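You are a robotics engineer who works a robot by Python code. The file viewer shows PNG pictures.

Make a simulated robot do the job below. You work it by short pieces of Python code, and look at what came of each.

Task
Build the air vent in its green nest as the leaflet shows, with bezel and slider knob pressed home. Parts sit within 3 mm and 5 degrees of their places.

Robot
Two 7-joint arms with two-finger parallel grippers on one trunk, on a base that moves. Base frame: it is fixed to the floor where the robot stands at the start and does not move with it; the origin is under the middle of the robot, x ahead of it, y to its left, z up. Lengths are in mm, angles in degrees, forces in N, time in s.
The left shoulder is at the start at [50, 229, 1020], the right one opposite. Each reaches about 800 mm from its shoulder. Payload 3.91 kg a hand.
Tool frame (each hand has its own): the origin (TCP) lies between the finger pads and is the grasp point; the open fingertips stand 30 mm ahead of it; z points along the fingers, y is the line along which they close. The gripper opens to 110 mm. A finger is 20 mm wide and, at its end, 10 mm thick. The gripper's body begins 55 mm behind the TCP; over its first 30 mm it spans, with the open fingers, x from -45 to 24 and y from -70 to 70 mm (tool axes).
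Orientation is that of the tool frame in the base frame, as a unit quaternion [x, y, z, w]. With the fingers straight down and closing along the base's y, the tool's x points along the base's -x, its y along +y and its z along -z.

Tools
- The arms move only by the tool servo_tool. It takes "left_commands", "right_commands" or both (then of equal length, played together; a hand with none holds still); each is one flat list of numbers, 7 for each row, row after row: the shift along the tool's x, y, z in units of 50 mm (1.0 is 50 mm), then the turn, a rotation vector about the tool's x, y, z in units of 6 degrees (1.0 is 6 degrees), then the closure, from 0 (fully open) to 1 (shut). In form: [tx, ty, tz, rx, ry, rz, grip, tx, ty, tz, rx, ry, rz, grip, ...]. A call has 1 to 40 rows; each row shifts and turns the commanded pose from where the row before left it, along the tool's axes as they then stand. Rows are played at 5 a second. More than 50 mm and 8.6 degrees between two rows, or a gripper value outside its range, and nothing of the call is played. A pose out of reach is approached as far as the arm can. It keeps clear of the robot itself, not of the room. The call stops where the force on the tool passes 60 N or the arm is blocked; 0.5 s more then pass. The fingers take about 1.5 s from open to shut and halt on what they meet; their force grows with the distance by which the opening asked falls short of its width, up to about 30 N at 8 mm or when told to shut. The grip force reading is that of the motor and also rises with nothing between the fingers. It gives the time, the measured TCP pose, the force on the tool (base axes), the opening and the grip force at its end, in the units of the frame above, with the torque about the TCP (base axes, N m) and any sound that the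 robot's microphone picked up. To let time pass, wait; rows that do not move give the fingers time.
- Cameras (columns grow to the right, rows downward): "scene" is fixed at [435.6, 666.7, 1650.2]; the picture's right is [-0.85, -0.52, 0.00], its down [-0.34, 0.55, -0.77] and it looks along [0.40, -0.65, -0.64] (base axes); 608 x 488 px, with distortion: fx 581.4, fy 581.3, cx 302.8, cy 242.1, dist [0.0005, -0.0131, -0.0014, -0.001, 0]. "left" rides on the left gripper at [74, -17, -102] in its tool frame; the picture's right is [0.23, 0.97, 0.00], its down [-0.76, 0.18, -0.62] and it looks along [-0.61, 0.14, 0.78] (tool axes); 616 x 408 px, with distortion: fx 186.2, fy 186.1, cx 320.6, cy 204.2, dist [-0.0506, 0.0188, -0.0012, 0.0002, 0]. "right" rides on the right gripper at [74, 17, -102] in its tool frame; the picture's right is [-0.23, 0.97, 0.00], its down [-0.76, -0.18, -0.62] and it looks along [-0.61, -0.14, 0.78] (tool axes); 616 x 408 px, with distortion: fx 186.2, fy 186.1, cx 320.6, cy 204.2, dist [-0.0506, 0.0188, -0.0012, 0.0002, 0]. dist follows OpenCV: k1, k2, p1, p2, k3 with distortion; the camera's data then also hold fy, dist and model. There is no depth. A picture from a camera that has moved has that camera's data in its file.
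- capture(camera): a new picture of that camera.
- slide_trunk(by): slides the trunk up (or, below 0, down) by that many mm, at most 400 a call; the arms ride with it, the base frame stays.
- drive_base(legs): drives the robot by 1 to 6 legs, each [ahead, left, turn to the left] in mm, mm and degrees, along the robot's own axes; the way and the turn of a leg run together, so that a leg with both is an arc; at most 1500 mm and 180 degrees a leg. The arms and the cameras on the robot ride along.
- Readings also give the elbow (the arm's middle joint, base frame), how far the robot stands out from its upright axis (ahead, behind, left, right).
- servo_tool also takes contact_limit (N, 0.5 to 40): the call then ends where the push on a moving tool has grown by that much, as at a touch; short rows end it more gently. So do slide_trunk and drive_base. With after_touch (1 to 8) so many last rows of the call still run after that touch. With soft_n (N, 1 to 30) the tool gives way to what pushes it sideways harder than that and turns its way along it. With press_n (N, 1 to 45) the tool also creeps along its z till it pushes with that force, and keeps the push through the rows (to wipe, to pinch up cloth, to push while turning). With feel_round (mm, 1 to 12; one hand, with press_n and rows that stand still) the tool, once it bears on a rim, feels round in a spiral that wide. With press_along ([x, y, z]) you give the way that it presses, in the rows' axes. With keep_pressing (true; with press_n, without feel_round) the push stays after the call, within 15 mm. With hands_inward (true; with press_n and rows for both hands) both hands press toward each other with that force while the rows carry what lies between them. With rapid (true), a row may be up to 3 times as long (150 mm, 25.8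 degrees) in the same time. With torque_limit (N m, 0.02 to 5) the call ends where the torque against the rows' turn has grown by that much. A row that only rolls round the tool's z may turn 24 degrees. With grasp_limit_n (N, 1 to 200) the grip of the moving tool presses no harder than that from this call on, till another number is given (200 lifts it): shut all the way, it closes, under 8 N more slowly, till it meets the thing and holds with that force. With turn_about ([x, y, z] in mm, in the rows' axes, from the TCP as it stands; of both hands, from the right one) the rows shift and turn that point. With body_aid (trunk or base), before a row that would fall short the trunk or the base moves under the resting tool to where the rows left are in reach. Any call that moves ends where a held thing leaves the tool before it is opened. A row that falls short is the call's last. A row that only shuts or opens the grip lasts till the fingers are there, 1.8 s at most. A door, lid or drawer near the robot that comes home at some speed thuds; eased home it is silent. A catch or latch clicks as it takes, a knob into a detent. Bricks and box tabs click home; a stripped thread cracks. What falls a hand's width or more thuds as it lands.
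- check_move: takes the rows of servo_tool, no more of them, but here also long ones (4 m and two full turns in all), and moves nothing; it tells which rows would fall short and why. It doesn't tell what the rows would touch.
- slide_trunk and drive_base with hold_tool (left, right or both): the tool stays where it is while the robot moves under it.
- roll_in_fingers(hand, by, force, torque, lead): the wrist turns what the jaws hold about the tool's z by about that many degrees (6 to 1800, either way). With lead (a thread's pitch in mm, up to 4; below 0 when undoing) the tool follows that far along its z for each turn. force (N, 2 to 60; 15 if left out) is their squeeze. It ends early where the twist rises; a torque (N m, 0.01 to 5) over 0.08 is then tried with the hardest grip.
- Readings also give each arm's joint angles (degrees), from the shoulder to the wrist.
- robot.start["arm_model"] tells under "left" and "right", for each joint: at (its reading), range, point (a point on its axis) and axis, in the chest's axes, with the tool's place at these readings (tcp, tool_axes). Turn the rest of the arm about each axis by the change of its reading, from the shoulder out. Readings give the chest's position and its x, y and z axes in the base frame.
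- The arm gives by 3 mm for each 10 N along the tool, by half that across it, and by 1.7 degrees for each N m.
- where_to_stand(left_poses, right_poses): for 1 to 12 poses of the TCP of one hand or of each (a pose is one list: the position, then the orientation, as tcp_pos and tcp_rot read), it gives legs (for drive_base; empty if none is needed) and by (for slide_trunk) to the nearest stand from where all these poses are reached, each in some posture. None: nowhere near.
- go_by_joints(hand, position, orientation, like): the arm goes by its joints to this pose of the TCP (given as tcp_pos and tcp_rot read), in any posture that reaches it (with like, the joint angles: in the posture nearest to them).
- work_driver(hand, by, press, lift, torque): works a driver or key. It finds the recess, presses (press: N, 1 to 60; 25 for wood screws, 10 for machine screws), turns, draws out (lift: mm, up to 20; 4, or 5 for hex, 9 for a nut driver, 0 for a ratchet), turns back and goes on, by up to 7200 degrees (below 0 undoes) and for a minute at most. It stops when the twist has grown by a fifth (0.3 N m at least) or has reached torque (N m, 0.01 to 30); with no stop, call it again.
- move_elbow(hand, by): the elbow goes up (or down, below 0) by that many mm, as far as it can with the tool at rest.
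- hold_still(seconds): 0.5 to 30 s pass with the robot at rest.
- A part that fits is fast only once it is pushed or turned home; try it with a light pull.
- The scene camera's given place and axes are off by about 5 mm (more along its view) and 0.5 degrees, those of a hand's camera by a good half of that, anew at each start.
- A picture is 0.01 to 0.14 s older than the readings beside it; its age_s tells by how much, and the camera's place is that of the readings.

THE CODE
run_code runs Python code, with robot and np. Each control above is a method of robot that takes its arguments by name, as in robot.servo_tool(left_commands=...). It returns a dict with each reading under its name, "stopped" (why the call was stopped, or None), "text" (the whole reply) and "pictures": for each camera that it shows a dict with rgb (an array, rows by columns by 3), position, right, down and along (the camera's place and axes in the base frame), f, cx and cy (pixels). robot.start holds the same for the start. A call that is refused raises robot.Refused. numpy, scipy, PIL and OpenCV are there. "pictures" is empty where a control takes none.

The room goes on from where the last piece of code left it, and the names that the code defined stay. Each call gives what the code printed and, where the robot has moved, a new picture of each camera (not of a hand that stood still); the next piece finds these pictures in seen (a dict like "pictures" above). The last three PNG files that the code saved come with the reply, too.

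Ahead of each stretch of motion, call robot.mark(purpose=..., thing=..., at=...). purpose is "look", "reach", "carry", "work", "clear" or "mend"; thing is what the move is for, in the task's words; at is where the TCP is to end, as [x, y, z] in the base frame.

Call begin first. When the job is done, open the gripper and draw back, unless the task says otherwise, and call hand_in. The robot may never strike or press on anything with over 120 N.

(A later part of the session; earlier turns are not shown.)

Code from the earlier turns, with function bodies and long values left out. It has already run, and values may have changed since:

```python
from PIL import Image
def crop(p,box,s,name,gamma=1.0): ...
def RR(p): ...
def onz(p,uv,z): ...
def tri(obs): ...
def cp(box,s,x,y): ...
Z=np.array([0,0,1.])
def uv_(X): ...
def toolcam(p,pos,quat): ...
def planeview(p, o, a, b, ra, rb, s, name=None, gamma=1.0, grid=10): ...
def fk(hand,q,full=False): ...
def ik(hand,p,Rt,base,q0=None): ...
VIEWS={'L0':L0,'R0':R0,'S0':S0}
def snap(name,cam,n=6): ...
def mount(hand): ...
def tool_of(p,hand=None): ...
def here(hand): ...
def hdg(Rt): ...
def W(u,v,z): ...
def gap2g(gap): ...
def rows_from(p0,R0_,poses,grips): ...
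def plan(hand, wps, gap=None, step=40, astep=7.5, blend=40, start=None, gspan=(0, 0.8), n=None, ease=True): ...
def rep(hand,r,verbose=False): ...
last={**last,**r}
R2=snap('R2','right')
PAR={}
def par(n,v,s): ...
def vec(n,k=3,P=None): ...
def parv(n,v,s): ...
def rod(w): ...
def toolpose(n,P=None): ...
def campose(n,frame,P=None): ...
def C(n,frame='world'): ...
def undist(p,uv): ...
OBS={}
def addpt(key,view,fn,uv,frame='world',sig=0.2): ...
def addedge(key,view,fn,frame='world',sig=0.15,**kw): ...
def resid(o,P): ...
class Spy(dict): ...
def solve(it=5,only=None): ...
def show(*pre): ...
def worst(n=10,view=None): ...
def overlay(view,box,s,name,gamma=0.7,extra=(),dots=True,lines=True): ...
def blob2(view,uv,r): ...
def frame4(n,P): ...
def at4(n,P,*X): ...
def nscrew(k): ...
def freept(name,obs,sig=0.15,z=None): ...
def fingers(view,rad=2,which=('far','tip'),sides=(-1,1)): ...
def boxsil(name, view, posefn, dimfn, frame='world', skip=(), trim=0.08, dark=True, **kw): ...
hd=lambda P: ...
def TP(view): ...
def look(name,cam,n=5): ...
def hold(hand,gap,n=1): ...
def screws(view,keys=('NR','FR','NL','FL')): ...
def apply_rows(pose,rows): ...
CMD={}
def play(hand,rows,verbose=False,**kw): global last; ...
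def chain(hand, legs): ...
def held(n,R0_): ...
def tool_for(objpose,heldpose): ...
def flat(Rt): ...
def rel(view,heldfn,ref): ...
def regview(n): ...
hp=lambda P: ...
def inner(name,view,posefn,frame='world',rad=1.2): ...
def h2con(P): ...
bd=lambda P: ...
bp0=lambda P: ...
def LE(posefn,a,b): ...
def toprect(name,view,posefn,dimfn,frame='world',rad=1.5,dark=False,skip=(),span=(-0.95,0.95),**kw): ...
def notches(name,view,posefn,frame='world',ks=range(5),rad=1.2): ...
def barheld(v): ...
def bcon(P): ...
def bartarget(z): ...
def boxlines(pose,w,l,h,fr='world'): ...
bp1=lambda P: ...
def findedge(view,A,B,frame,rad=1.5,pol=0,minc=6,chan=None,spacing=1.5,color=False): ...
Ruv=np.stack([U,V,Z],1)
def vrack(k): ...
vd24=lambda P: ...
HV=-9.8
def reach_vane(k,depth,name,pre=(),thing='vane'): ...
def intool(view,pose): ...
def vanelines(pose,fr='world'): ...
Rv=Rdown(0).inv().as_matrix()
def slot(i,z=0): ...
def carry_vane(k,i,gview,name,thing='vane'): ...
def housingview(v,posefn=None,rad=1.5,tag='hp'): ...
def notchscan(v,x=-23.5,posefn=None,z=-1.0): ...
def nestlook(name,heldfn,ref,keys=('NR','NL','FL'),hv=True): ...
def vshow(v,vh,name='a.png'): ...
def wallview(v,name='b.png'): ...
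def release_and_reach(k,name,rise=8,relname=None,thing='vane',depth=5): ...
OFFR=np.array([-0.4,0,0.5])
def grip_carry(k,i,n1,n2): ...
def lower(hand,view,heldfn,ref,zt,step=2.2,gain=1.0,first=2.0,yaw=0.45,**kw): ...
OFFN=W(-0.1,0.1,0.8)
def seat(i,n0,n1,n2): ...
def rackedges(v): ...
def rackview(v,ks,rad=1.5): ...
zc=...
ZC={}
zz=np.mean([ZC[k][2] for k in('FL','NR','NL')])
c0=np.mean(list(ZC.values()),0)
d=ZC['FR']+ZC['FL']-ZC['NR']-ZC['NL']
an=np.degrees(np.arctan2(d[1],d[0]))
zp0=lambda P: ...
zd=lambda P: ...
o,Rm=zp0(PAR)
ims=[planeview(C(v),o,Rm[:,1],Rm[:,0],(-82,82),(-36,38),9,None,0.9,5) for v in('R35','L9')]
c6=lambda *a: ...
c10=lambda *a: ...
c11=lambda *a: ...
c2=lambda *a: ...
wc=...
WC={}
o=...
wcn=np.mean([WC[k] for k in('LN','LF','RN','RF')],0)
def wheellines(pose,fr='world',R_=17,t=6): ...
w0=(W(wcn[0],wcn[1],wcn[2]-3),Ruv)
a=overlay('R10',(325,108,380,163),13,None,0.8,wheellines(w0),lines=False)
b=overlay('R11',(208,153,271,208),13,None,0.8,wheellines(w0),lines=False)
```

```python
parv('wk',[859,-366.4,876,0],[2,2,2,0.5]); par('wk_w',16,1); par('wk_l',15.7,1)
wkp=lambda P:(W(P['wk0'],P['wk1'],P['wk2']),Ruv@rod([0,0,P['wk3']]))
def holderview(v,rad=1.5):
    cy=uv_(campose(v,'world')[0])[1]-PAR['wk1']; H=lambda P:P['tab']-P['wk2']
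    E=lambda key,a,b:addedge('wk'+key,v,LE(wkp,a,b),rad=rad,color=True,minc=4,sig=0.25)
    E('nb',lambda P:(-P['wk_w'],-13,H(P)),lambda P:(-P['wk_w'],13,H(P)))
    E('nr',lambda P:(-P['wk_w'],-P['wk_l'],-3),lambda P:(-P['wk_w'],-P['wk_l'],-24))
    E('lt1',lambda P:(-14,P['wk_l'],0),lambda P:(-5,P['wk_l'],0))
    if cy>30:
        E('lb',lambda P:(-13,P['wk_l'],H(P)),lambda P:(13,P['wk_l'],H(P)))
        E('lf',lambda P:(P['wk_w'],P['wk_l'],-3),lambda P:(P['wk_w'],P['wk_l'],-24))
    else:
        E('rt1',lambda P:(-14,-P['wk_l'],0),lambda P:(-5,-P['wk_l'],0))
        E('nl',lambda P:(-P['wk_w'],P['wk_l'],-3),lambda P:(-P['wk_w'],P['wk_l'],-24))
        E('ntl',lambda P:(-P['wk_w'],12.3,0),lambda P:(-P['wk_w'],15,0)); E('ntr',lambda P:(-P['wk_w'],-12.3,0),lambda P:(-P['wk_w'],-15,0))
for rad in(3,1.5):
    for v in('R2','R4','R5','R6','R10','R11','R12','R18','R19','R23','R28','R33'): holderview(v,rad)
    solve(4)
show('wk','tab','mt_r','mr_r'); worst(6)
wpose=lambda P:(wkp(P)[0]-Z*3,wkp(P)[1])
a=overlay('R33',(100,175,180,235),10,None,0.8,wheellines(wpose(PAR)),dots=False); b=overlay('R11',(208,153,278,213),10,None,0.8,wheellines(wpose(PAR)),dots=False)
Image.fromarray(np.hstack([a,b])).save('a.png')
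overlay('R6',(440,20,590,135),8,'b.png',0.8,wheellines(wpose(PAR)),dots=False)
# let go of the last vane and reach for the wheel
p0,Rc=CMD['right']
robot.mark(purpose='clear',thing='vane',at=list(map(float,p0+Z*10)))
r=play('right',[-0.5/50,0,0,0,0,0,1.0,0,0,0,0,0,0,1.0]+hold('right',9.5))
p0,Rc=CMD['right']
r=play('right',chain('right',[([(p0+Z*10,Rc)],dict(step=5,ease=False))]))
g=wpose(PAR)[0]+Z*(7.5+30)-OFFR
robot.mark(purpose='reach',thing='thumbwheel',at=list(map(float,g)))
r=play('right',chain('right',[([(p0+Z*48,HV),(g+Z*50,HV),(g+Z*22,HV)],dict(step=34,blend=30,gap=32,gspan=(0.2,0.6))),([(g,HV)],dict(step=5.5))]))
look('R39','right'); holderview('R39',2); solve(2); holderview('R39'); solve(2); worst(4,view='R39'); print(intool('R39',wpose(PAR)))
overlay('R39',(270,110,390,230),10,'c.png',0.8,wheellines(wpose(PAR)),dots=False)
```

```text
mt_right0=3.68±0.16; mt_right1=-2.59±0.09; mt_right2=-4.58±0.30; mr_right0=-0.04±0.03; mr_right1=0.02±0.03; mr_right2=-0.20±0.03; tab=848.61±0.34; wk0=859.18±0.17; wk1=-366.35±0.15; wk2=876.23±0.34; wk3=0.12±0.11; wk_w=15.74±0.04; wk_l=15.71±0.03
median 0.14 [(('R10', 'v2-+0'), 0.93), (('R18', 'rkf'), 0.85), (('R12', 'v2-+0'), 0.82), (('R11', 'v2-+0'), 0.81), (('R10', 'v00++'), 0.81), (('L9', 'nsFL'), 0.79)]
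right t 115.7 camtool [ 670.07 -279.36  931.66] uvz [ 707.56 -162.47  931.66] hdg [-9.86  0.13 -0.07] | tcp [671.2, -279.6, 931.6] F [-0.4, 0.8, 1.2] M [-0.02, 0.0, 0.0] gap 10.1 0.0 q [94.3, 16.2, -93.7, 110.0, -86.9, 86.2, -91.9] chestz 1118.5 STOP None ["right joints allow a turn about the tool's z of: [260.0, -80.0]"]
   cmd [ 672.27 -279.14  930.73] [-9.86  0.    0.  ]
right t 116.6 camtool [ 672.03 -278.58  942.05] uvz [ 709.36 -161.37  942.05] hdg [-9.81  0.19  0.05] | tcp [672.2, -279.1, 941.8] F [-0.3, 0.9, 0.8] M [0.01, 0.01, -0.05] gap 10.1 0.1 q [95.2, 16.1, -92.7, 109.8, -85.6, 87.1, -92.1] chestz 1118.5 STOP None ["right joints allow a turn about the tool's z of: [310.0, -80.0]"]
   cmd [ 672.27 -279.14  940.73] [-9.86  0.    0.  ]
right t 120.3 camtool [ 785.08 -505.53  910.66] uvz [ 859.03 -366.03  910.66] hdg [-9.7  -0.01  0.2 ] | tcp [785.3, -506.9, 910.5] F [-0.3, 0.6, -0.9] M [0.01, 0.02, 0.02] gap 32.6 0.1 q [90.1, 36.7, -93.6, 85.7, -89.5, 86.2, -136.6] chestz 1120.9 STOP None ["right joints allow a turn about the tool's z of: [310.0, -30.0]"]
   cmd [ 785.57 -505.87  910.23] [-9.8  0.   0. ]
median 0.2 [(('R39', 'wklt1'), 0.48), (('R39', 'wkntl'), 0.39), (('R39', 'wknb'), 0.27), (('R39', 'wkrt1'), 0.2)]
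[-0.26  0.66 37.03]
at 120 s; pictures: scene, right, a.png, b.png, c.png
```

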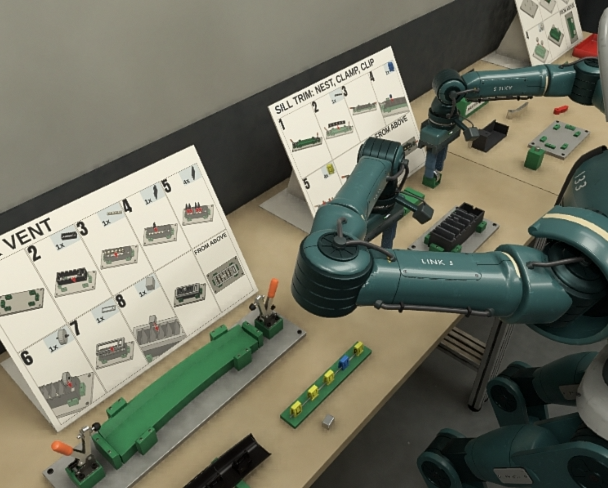

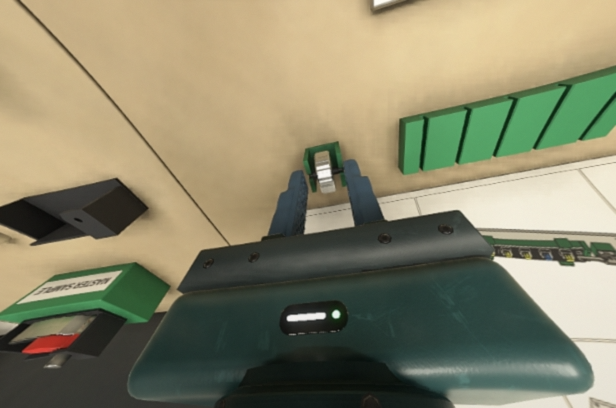

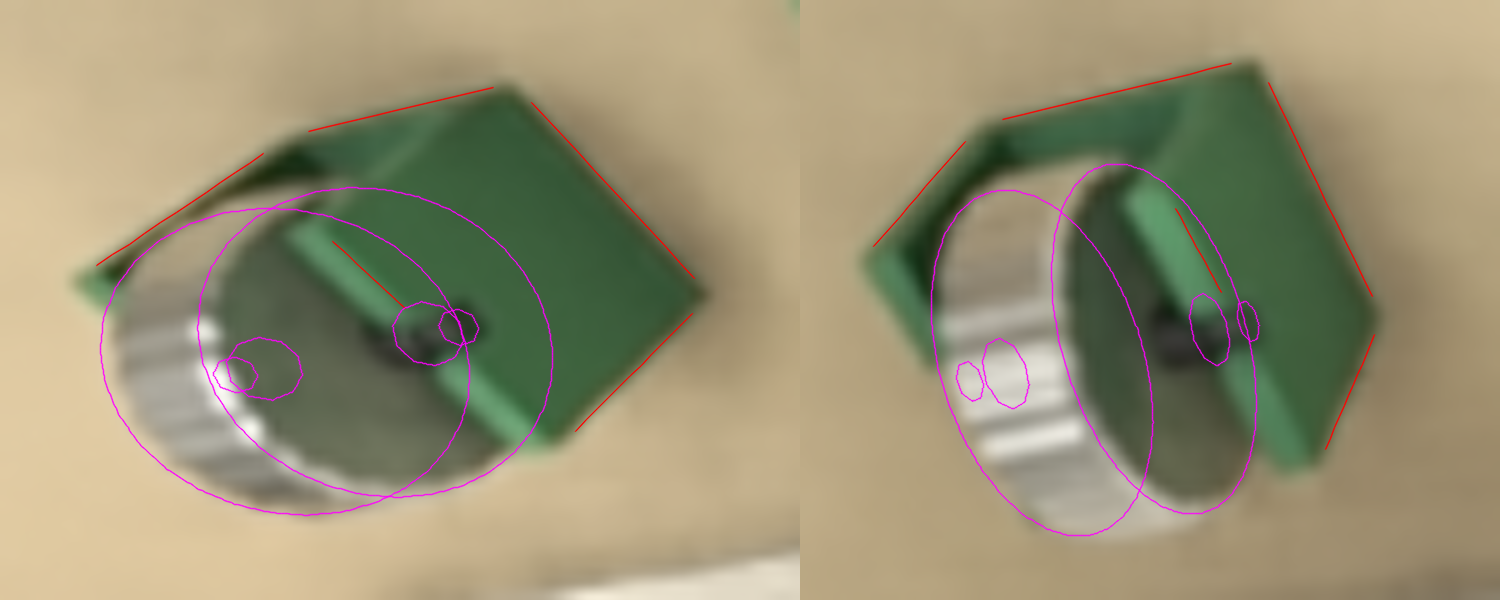

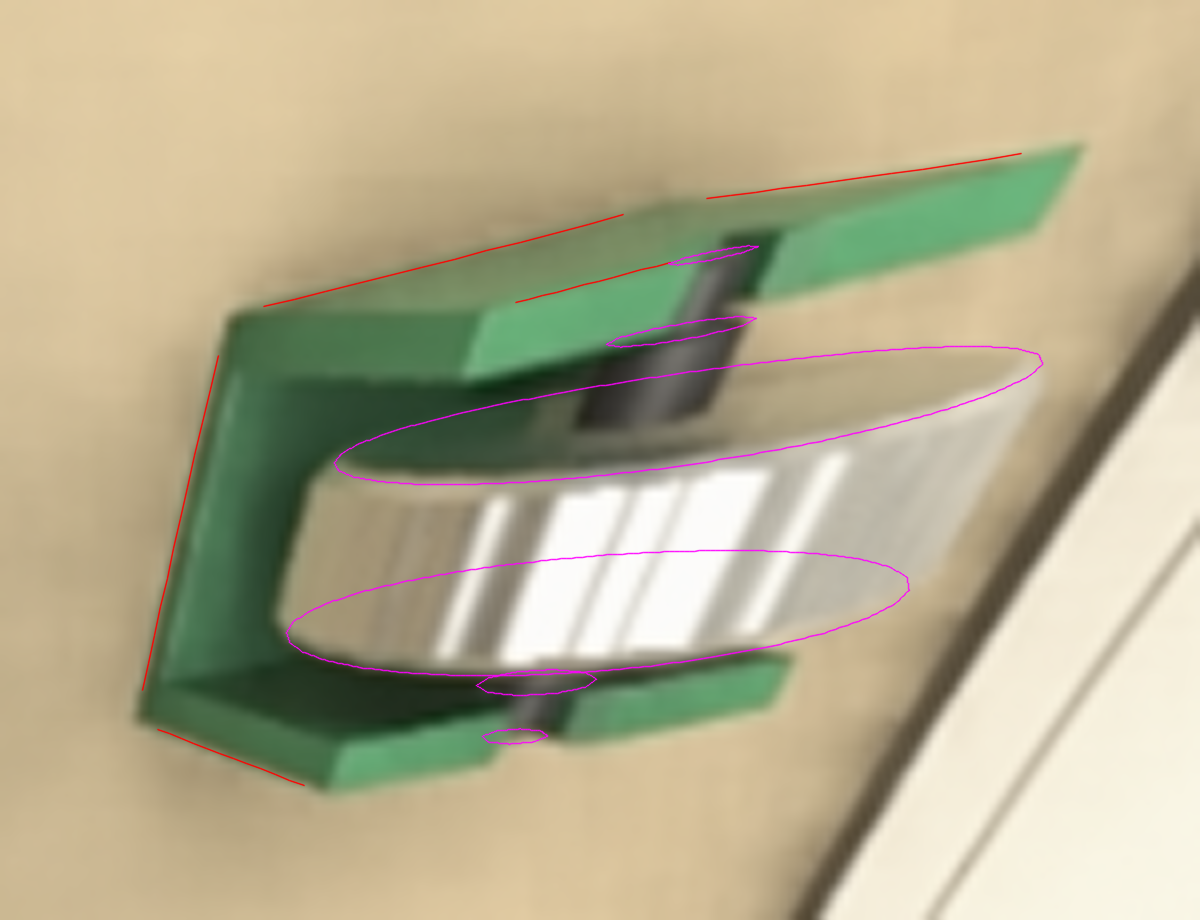

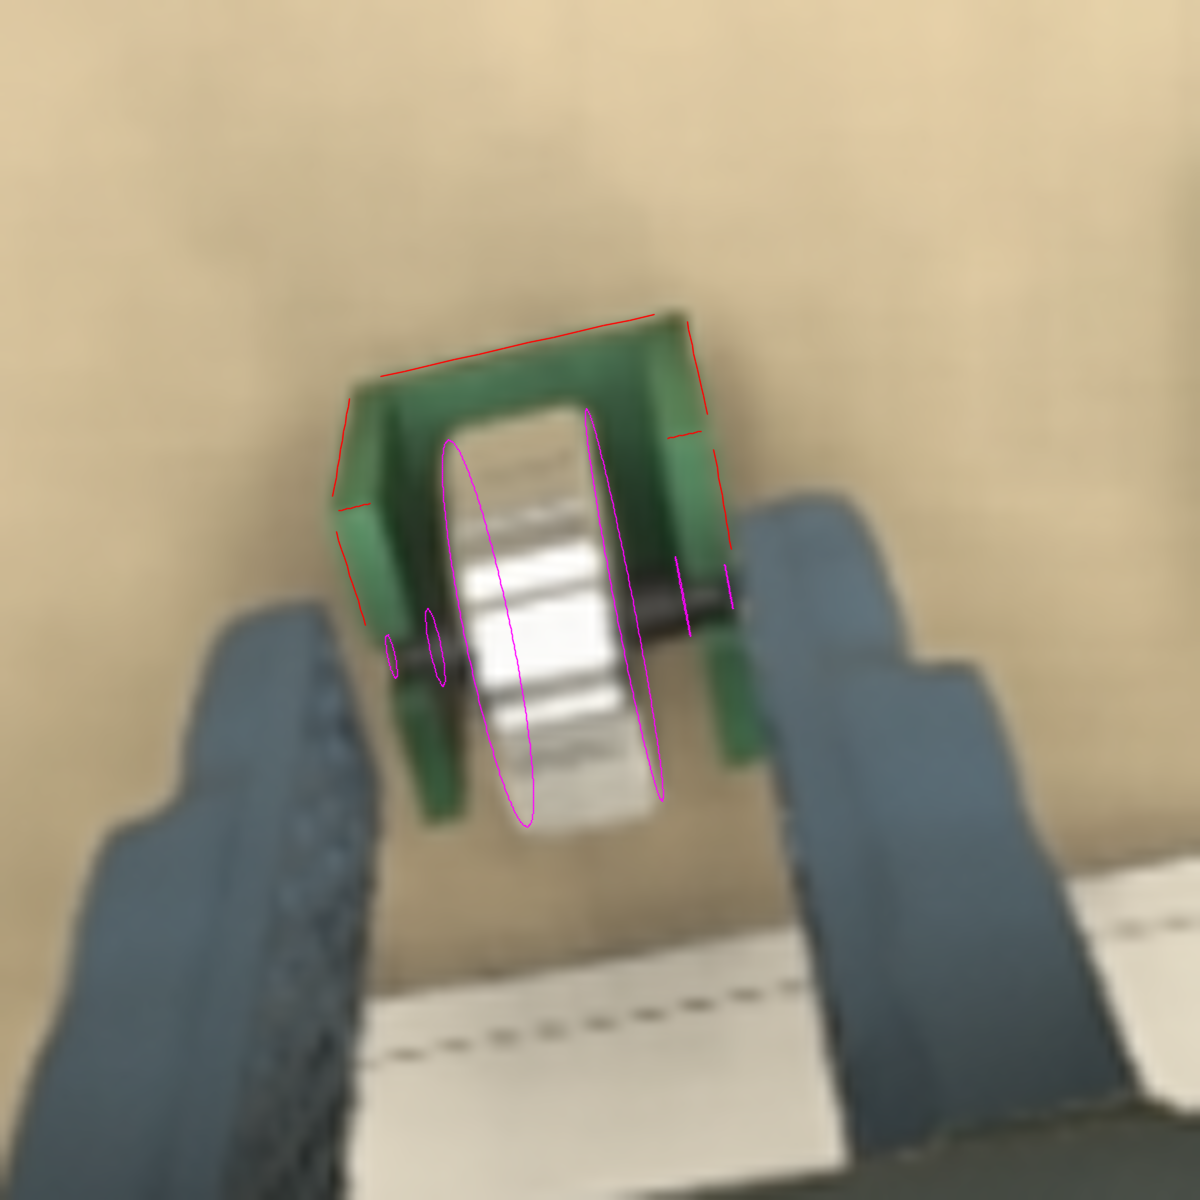

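```python
wpose=lambda P:(wkp(P)[0]-Z*4,wkp(P)[1])
r=play('right',hold('right',0),grasp_limit_n=20)
look('R40','right'); holderview('R40',2); solve(2); holderview('R40')
for k in('wklt1','wkrt1'): OBS.pop(('R40',k),None)
solve(2); t=intool('R40',wpose(PAR)); print(t)
assert 10<r['right_finger_gap']<13.5
parv('wh_t',[t[0],0,t[2]],[0.4,0.1,0.4]); parv('wh_r',[0,0,0],0.1); wh=held('wh_',Rv)
def bay(z=0):
    oh,Rh_=hp(PAR); return oh-Rh_[:,1]*55.25+Z*z,Rh_
pt,Rt=tool_for(bay(23),wh(PAR)); pt=pt-OFFN; h=hdg(Rt)[0]
p0,Rc=CMD['right']
robot.mark(purpose='carry',thing='thumbwheel',at=[float(pt[0]),float(pt[1]),float(pt[2]-26)])
r=play('right',chain('right',[([(p0+Z*9,Rc)],dict(step=3.1,ease=False)),([(p0+Z*25,Rc)],dict(step=8,ease=False)),([(p0+Z*72,Rc),(pt+Z*22,h),(pt,h)],dict(step=32,blend=24))]))
nestlook('R41',wh,bay)
a=overlay('R40',(285,125,365,205),9,None,0.7,wheellines(wh(PAR),'tool',18),lines=False); b=overlay('R41',(285,125,365,205),9,None,0.7,wheellines(wh(PAR),'tool',18),lines=False)
Image.fromarray(np.hstack([a,b])).save('a.png')
o,Rm=hp(PAR)
a=planeview(C('R41'),o,-Rm[:,1],-Rm[:,0],(-78,78),(-35,35),10,None,0.5,5)
b=planeview(C('R41'),o+Z*6.5,-Rm[:,1],-Rm[:,0],(-78,78),(-30,30),10,None,0.5,5)
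Image.fromarray(np.vstack([a,b])).save('b.png')
```

```text
right t 121.7 camtool [ 785.11 -505.38  910.66] uvz [ 859.04 -365.87  910.66] hdg [-9.7  -0.03  0.24] | tcp [785.4, -506.8, 910.5] F [0.0, 0.9, 0.1] M [-0.01, 0.02, -0.02] gap 11.2 20.1 q [90.0, 36.7, -93.6, 85.7, -89.5, 86.2, -136.6] chestz 1120.9 STOP None ["right joints allow a turn about the tool's z of: [310.0, -30.0]"]
   cmd [ 785.57 -505.87  910.23] [-9.8  0.   0. ]
[-0.41  0.43 38.51]
right t 125.1 camtool [ 652.44 -386.6   959.7 ] uvz [ 708.25 -271.14  959.7 ] hdg [-9.76  0.14  0.07] | tcp [652.2, -387.5, 959.2] F [0.6, 0.6, -0.3] M [0.02, -0.02, 0.01] gap 11.1 20.0 q [96.0, 37.0, -90.5, 120.3, -84.2, 90.3, -102.3] chestz 1120.6 STOP None ["right joints allow a turn about the tool's z of: [300.0, -70.0]"]
   cmd [ 653.09 -386.5   959.19] [-9.84  0.    0.  ]
median 0.21 [(('R41', 'hprt2'), 1.02), (('R41', 'hpft2'), 0.9), (('R41', 'hprt1'), 0.87)]
2 screws; rel (array([-1.18, -0.16, 22.95]), array([-0.04,  0.22,  0.07])) off [-1.13 -0.08  0.65]
at 125 s; pictures: scene, right, a.png, b.png
```

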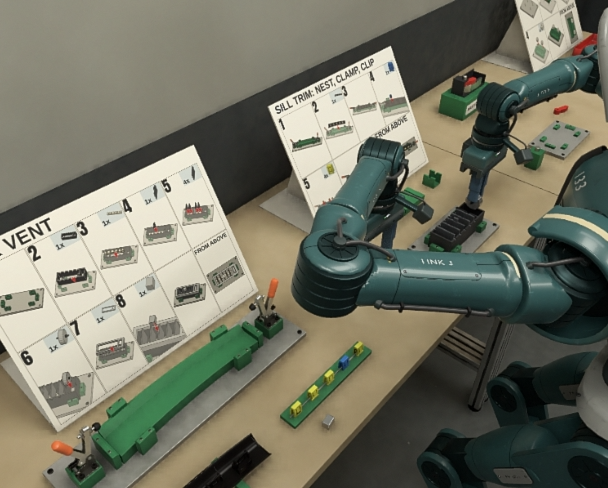

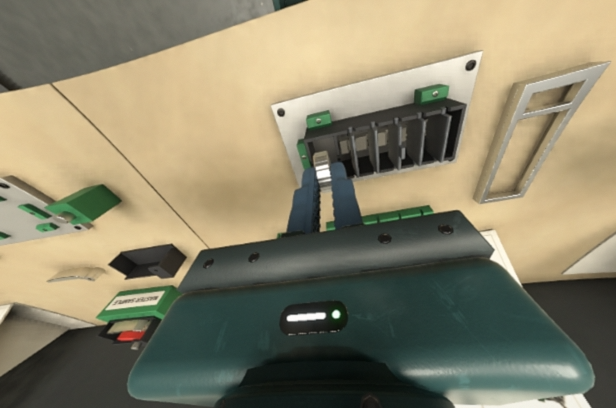

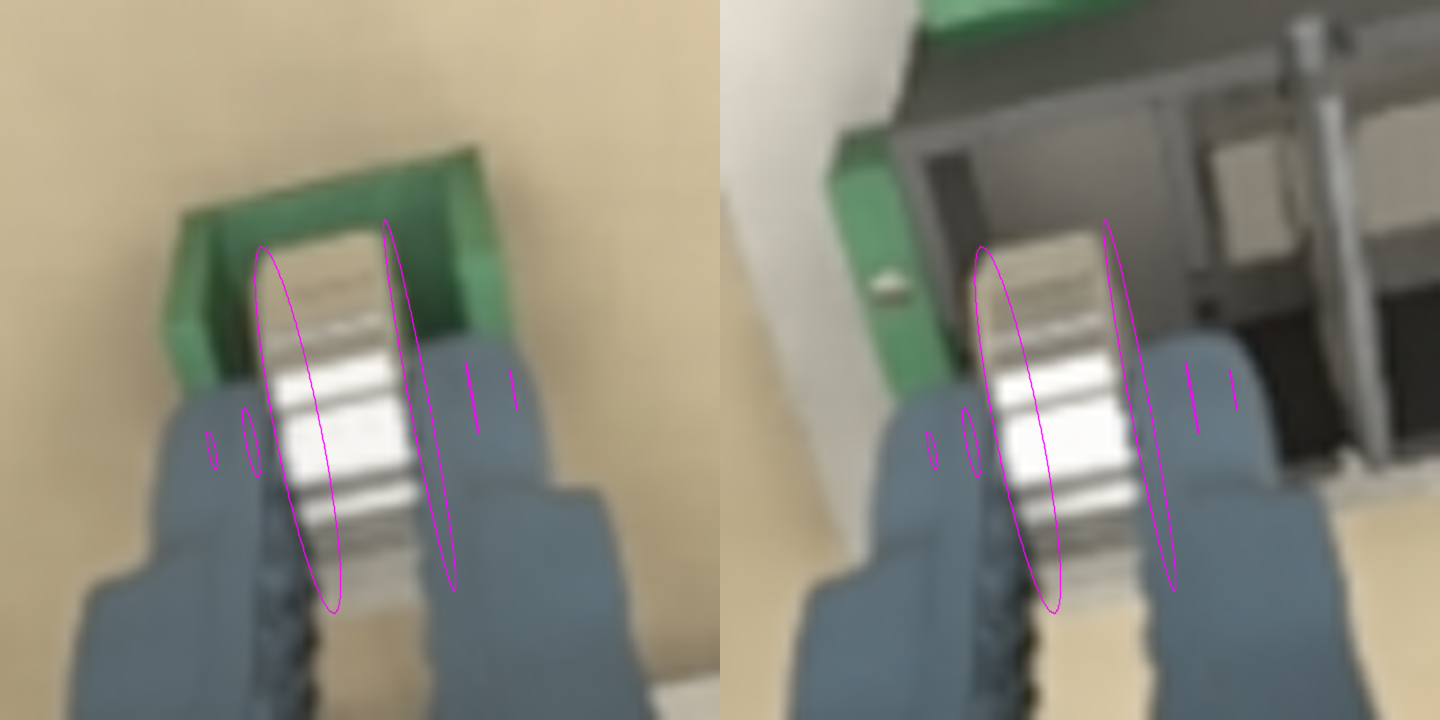

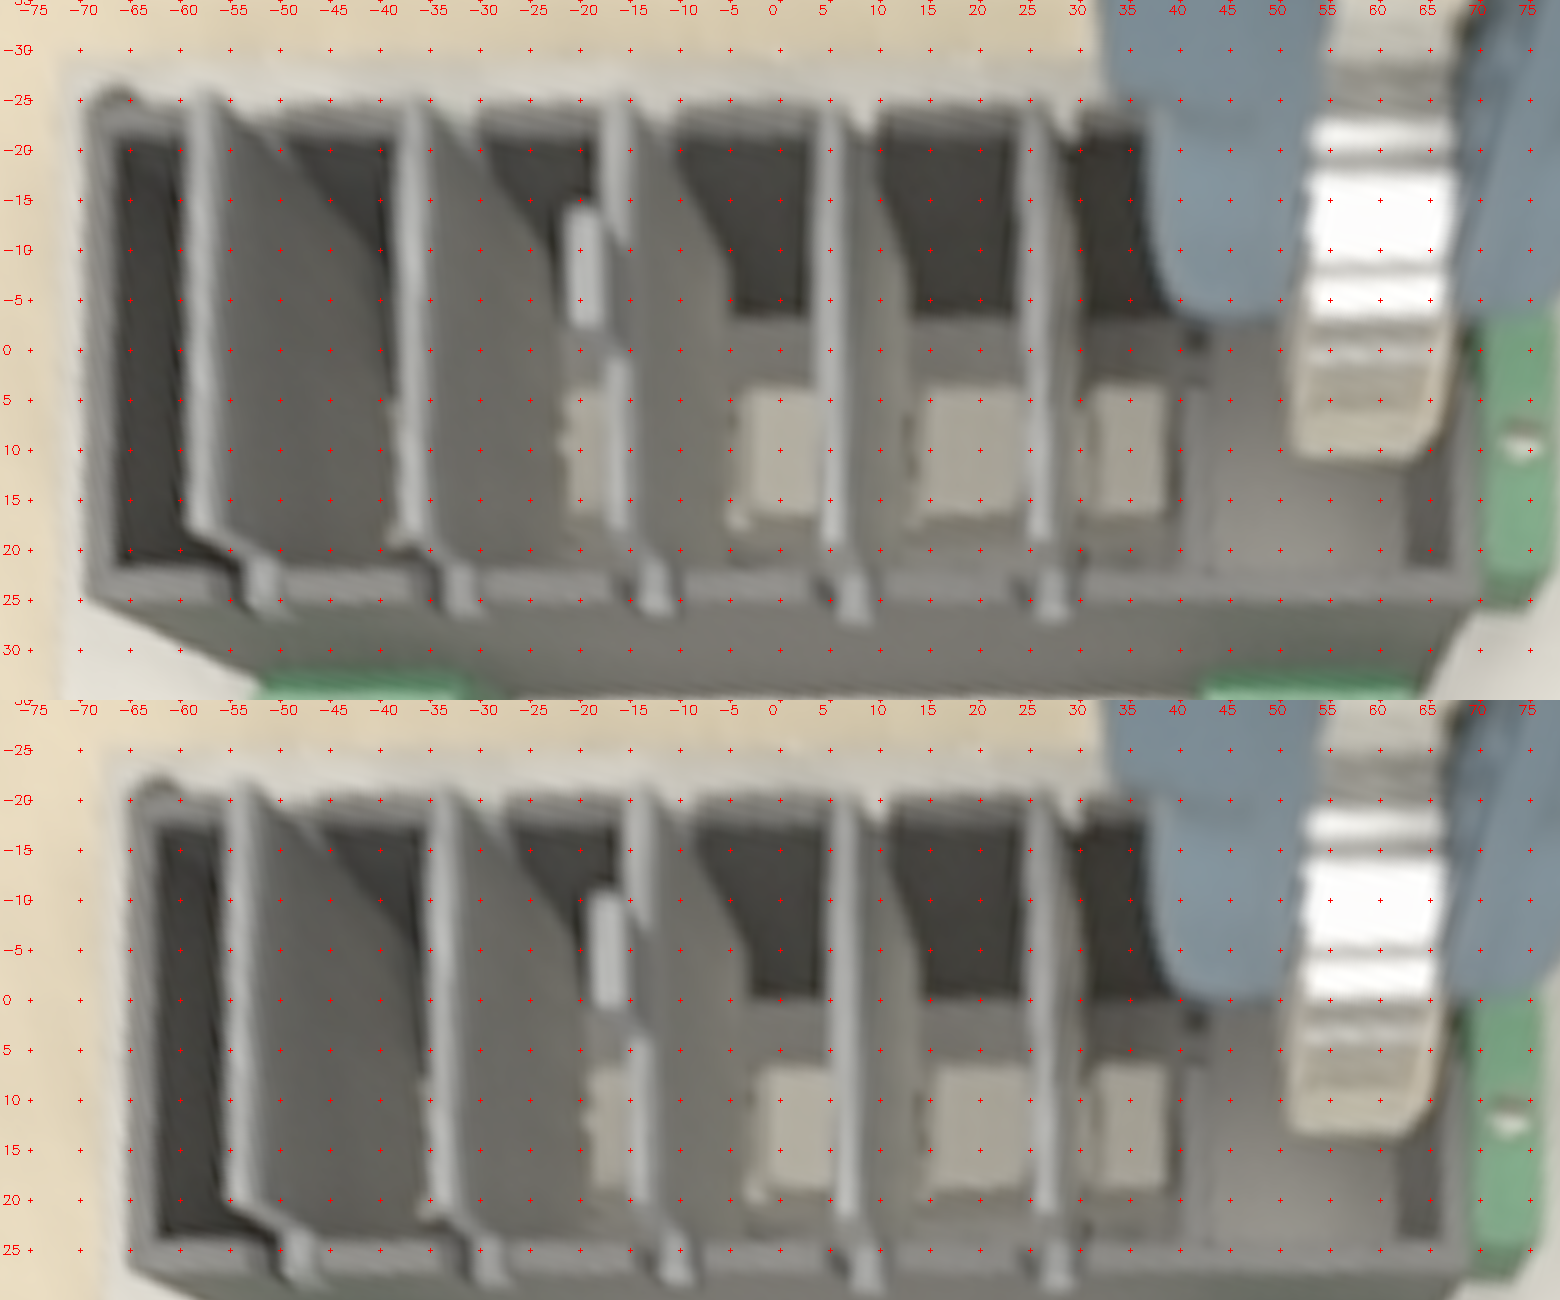

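```python
_hv=housingview; SKIP=set()
def housingview(v,posefn=None,rad=1.5,tag='hp'):
    _hv(v,posefn,rad,tag)
    for k in SKIP: OBS.pop((v,tag+k),None)
SKIP={'rt2','ft1','ft2'}
housingview('R41'); solve(3); worst(4,view='R41'); print(rel('R41',wh,bay()))
r=lower('right','R41',wh,bay(),5.0,gain=0.5,step=2.6,contact_limit=2.5)
nestlook('R42',wh,bay); e,_=rel('R42',wh,bay())
if not r['stopped'] and np.abs(e[:2]).max()<1.2:
    r=lower('right','R42',wh,bay(),-7.5,gain=0.6,step=1.6,first=1.5,contact_limit=3.5)
    nestlook('R43',wh,bay); v='R43'
else: v='R42'
overlay(v,(255,95,405,225),9,'a.png',0.6,wheellines(wh(PAR),'tool',18),dots=False)
```

```text
median 0.19 [(('R41', 'hpni'), 0.71), (('R41', 'nsNR'), 0.56), (('R41', 'hprt1'), 0.32), (('R41', 'nsNL'), 0.26)]
(array([-1.03,  0.26, 22.55]), array([-0.05,  0.22,  0.07]))
right t 126.8 camtool [ 652.88 -387.3   941.32] uvz [ 708.8  -271.76  941.32] hdg [-9.73  0.29  0.02] | tcp [652.0, -387.3, 942.1] F [-1.0, 0.3, -0.6] M [-0.02, -0.01, -0.01] gap 11.1 20.2 q [94.0, 37.1, -91.9, 120.4, -86.8, 88.9, -102.4] chestz 1120.6 STOP None ["right joints allow a turn about the tool's z of: [270.0, -70.0]"]
   cmd [ 653.57 -386.72  941.65] [-9.84  0.    0.  ]
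median 0.16 [(('R42', 'nsNR'), 0.31), (('R42', 'nsNL'), 0.23), (('R42', 'hprt1'), 0.2)]
2 screws; rel (array([ 0.06, -0.67,  5.09]), array([-0.08,  0.28,  0.03])) off [-0.3  -0.5   0.16]
right t 129.0 camtool [ 652.33 -386.61  931.93] uvz [ 708.14 -271.17  931.93] hdg [-9.76  0.2   0.05] | tcp [651.6, -387.1, 931.9] F [-0.8, -0.8, 0.2] M [0.0, -0.01, 0.0] gap 11.1 20.1 q [94.0, 36.9, -93.7, 120.4, -87.7, 87.3, -102.3] chestz 1118.2 STOP stopped in row 8 (right hand): the force on the tool changed by as much as was asked; the commanded pose now lies on the row's line, as far along as the tool got ["right joints allow a turn about the tool's z of: [270.0, -70.0]", "stopped in row 8 (right hand): the force on the tool changed by as much as was asked; the commanded pose now lies on the row's line, as far along as the tool got"]
   cmd [ 653.6  -386.31  929.05] [-9.84  0.    0.  ]
median 0.14 [(('R43', 'hprt1'), 0.24), (('R43', 'nsNR'), 0.23), (('R43', 'nsNL'), 0.21)]
2 screws; rel (array([-0.36, -0.03, -4.34]), array([-0.05,  0.23,  0.02])) off [-0.69 -0.32  0.64]
at 129 s; pictures: scene, right, a.png
```

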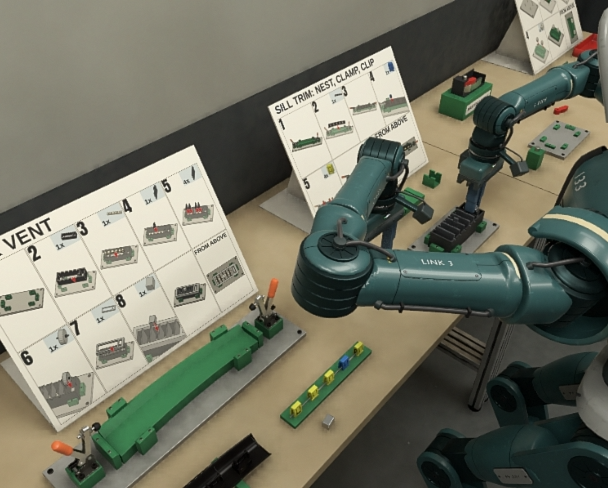

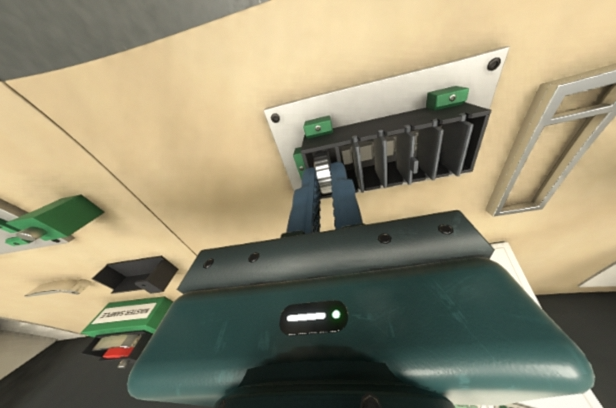

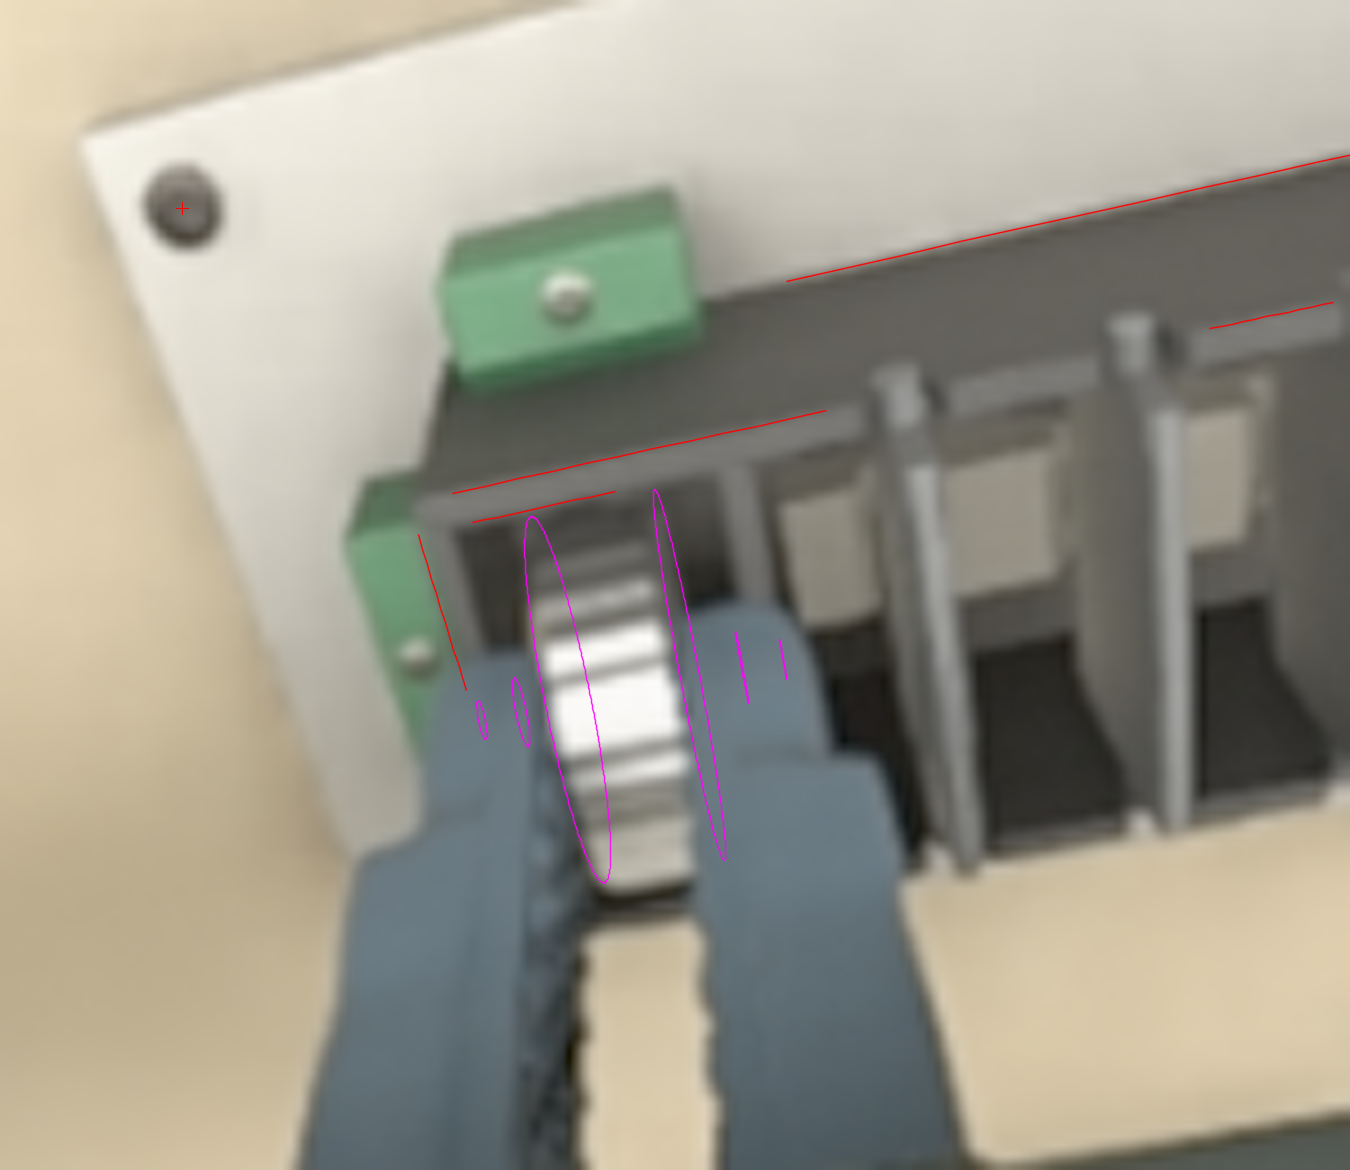

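```python
park=W(700,-415,955)
robot.mark(purpose='clear',thing='thumbwheel',at=list(map(float,park)))
r=play('right',hold('right',20))
p0,Rc=CMD['right']
r=play('right',chain('right',[([(p0+Z*14,Rc)],dict(step=5,ease=False)),([(p0+Z*34,Rc),(park,HV)],dict(step=32,blend=15))]))
look('R44','right'); print(screws('R44',('NR','NL','FR'))); solve(2,only=('vt_R44','vr_R44')); SKIP={'ft1','ft2'}; housingview('R44'); solve(2); worst(4,view='R44')
par('z_wi',22.2,1); par('z_a',67.5,1); par('z_b',-40.3,1); par('z_c',-46,1); par('z_d',-64,1); par('z_ws',19.8,1)
def bezeledges(name,v,pf,frame='world',span=(-0.95,0.95),skip=(),rad=1.5,sig=0.25):
    E=lambda key,a,b:(None if key in skip else addedge(name+key,v,LE(pf,a,b),frame,rad=rad,color=True,minc=4,sig=sig))
    for s in(-1,1):
        E(f'o{s}',lambda P,s=s:(s*P['z_w'],74*span[0],0),lambda P,s=s:(s*P['z_w'],74*span[1],0))
        a,b=max(-38,74*span[0]),min(64,74*span[1])
        if b>a+5: E(f'i{s}',lambda P,s=s,a=a:(s*P['z_wi'],a,0),lambda P,s=s,b=b:(s*P['z_wi'],b,0))
        if span[0]<-0.8: E(f's{s}',lambda P,s=s:(s*P['z_ws'],-62,0),lambda P,s=s:(s*P['z_ws'],-48,0))
    if span[0]<-0.8:
        E('n',lambda P:(-26,-P['z_l'],0),lambda P:(26,-P['z_l'],0))
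        for k in'bcd': E(k,lambda P,k=k:(-13,P['z_'+k],0),lambda P,k=k:(13,P['z_'+k],0))
    if span[1]>0.8:
        E('f',lambda P:(-26,P['z_l'],0),lambda P:(26,P['z_l'],0)); E('a',lambda P:(-16,P['z_a'],0),lambda P:(16,P['z_a'],0))
for it in range(2):
    for v in('R13','R20','R30','R35','R36'): bezeledges('z0',v,zp0)
    for v in('R28','R33'): bezeledges('z0',v,zp0,span=(0.1,0.95),rad=2)
    bezeledges('z0','L9',zp0,span=(-0.95,0.0)); bezeledges('z0','L1',zp0,rad=1)
    solve(3)
show('z','tab'); worst(8)
overlay('R44',(380,40,616,220),6,'a.png',0.6,wheellines(bay(-4.3),R_=18),dots=False)
overlay('R35',(390,85,480,225),9,'b.png',0.8,dots=False)
```

```text
right t 129.5 camtool [ 652.33 -386.6   931.93] uvz [ 708.14 -271.16  931.93] hdg [-9.75  0.2   0.05] | tcp [651.6, -387.1, 931.9] F [0.3, 1.0, -0.2] M [-0.02, -0.01, 0.01] gap 20.3 0.1 q [94.0, 36.9, -93.7, 120.4, -87.7, 87.3, -102.3] chestz 1118.2 STOP None ["right joints allow a turn about the tool's z of: [270.0, -70.0]"]
   cmd [ 653.6  -386.31  931.61] [-9.84  0.    0.  ]
right t 132.0 camtool [ 619.17 -526.26  954.51] uvz [ 698.99 -414.41  954.51] hdg [-9.73  0.13  0.07] | tcp [619.1, -527.4, 953.4] F [0.4, -0.6, -0.8] M [0.0, 0.0, -0.03] gap 20.3 0.0 q [98.0, 64.0, -93.3, 124.2, -84.7, 91.3, -125.5] chestz 1114.1 STOP None ["right joints allow a turn about the tool's z of: [290.0, -40.0]"]
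   cmd [ 620.07 -527.01  955.  ] [-9.8  0.   0. ]
[('NR', array([-0.2,  0.6])), ('FR', array([-0.2,  0.6]))]
median 0.14 [(('R44', 'hpnb'), 0.31), (('R44', 'hprt2'), 0.21), (('R44', 'hprt1'), 0.16), (('R44', 'hpnt2'), 0.16)]
tab=848.74±0.33; z0_0=746.02±0.18; z0_1=-172.18±0.15; z0_2=862.05±0.36; z0_3=-99.90±0.05; z_w=28.69±0.05; z_l=73.53±0.08; z_wi=22.38±0.05; z_a=67.39±0.10; z_b=-40.63±0.09; z_c=-46.01±0.09; z_d=-64.14±0.09; z_ws=19.81±0.05
median 0.16 [(('R10', 'v2-+0'), 0.87), (('R18', 'rkf'), 0.83), (('R10', 'v00++'), 0.78), (('R24', 'v3+-0'), 0.76), (('R12', 'v2-+0'), 0.76), (('R11', 'v2-+0'), 0.76), (('R23', 'v3+-0'), 0.75), (('R35', 'hpft2'), 0.75)]
at 132 s; pictures: scene, right, a.png, b.png
```

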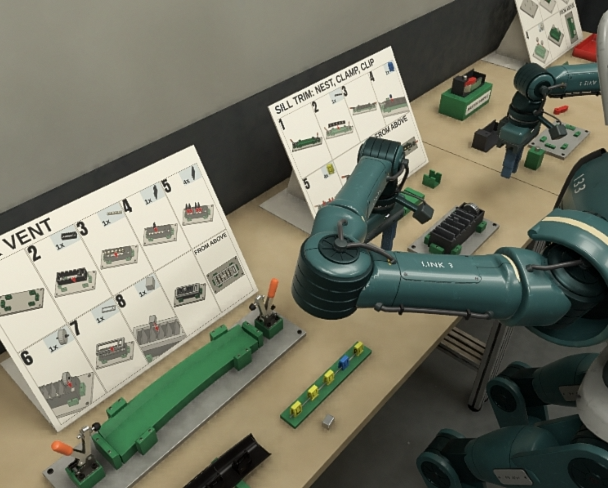

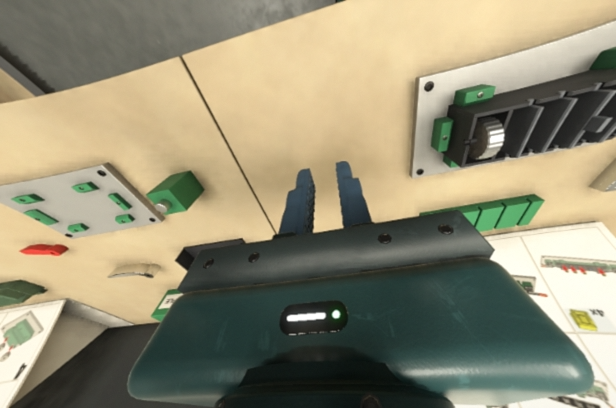

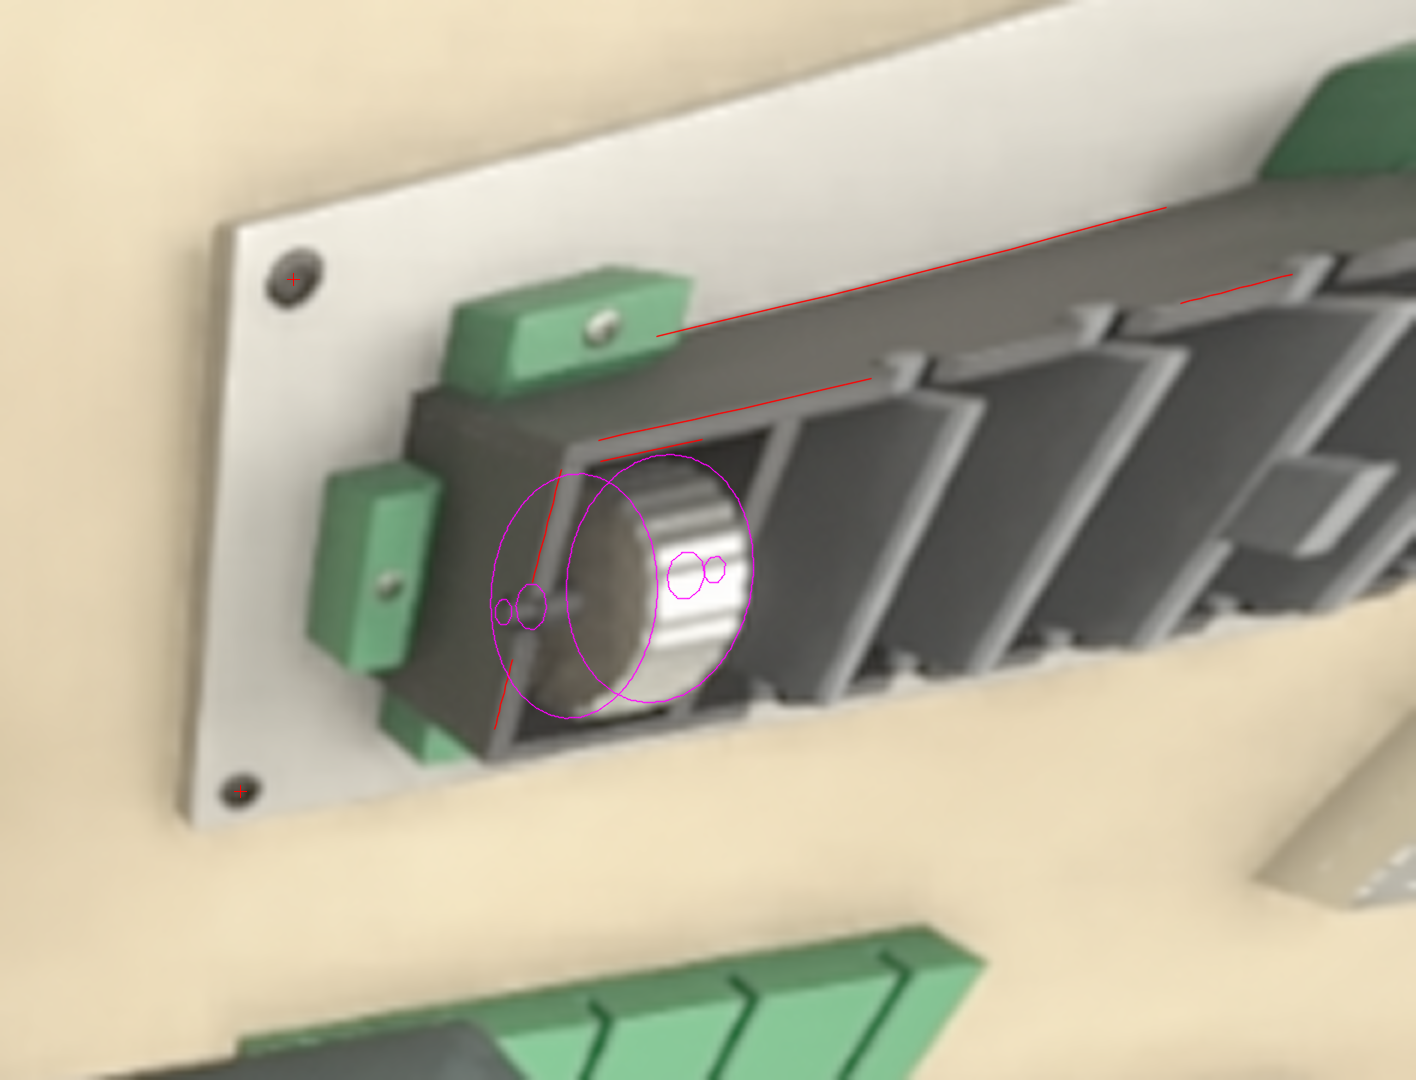

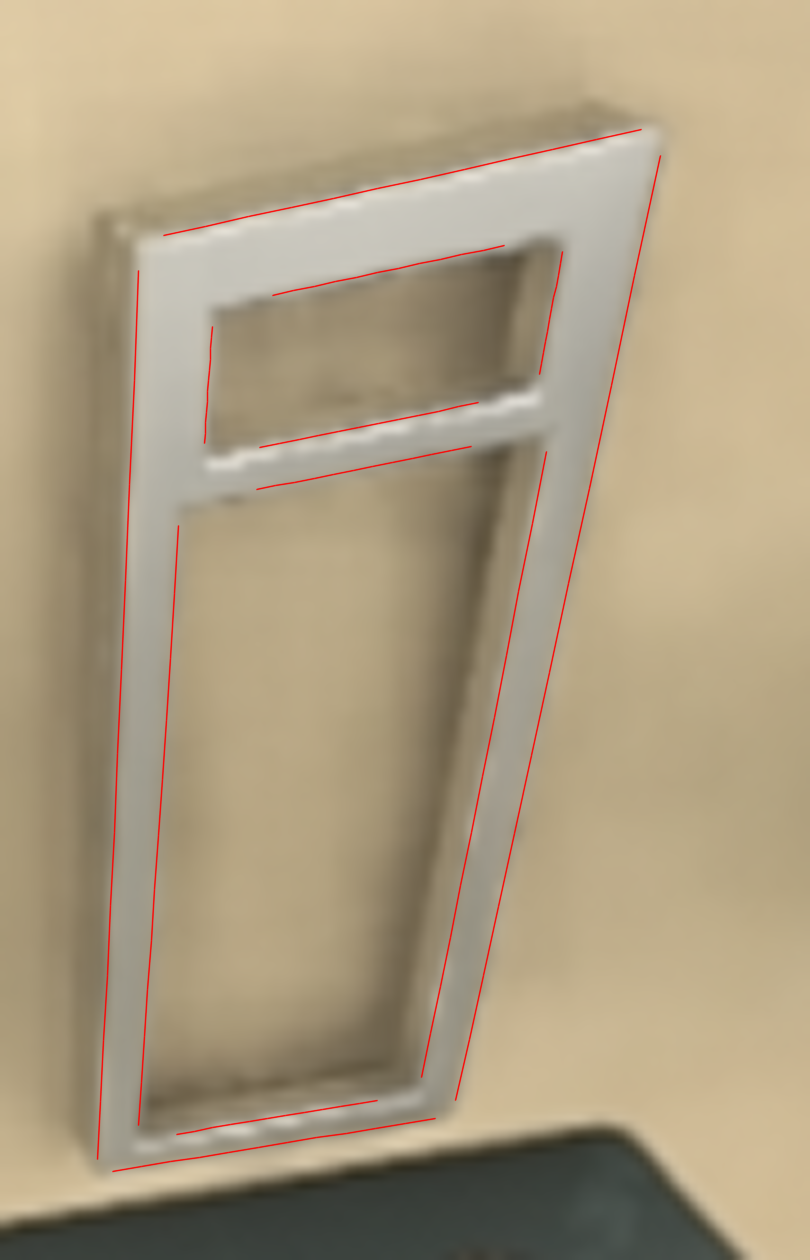

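```python
pl,Rl=here('left'); print(pl,last['left_tcp_pos'],CMD['left'][0])
est=(pl+np.array(last['left_tcp_pos']))/2
if abs(est[2]-CMD['left'][0][2])>2.5: CMD['left']=(np.r_[CMD['left'][0][:2],est[2]],CMD['left'][1])
OFFL=np.array([0.8,0.8,0.0])
o,Rm=zp0(PAR); hz=PAR['z0_3']+90; g=o+Z*19.5-OFFL
robot.mark(purpose='reach',thing='bezel',at=list(map(float,g)))
r=play('left',chain('left',[([(g+Z*55,hz),(g+Z*24,hz)],dict(step=30,blend=25,gap=82)),([(g,hz)],dict(step=5.5))]))
look('L12','left'); print(screws('L12',('FL',)))
for rad in(2.5,1.5): bezeledges('z0','L12',zp0,span=(-0.95,0.3),rad=rad); solve(2)
worst(5,view='L12'); print(intool('L12',zp0(PAR)),hdg(TP('L12')[1]))
overlay('L12',(220,40,450,240),6,'a.png',0.9,dots=False)
```

```text
[748.63 -81.37 965.41] [748.2, -81.3, 964.6] [746.86 -82.01 965.  ]
left t 134.6 camtool [ 746.71 -171.6   880.96] uvz [764.95 -43.34 880.96] hdg [-10.09   0.11   0.34] | tcp [745.5, -173.4, 880.7] F [0.2, 0.1, -0.7] M [0.03, -0.02, -0.01] gap 82.1 0.0 q [97.6, 37.5, -107.2, 114.1, -89.5, 76.5, -99.2] chestz 1114.3 STOP None ["left joints allow a turn about the tool's z of: [70.0, -270.0]"]
   cmd [ 745.22 -172.98  881.55] [-9.9  0.   0. ]
[('FL', array([-0.1,  0.9]))]
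median 0.4 [(('L12', 'z0i1'), 0.55), (('L12', 'z0o1'), 0.47), (('L12', 'z0d'), 0.46), (('L12', 'z0i-1'), 0.44), (('L12', 'z0o-1'), 0.42)]
[ 0.22  0.68 18.93] [-10.1    0.13   0.32]
at 135 s; pictures: scene, left, a.png
```

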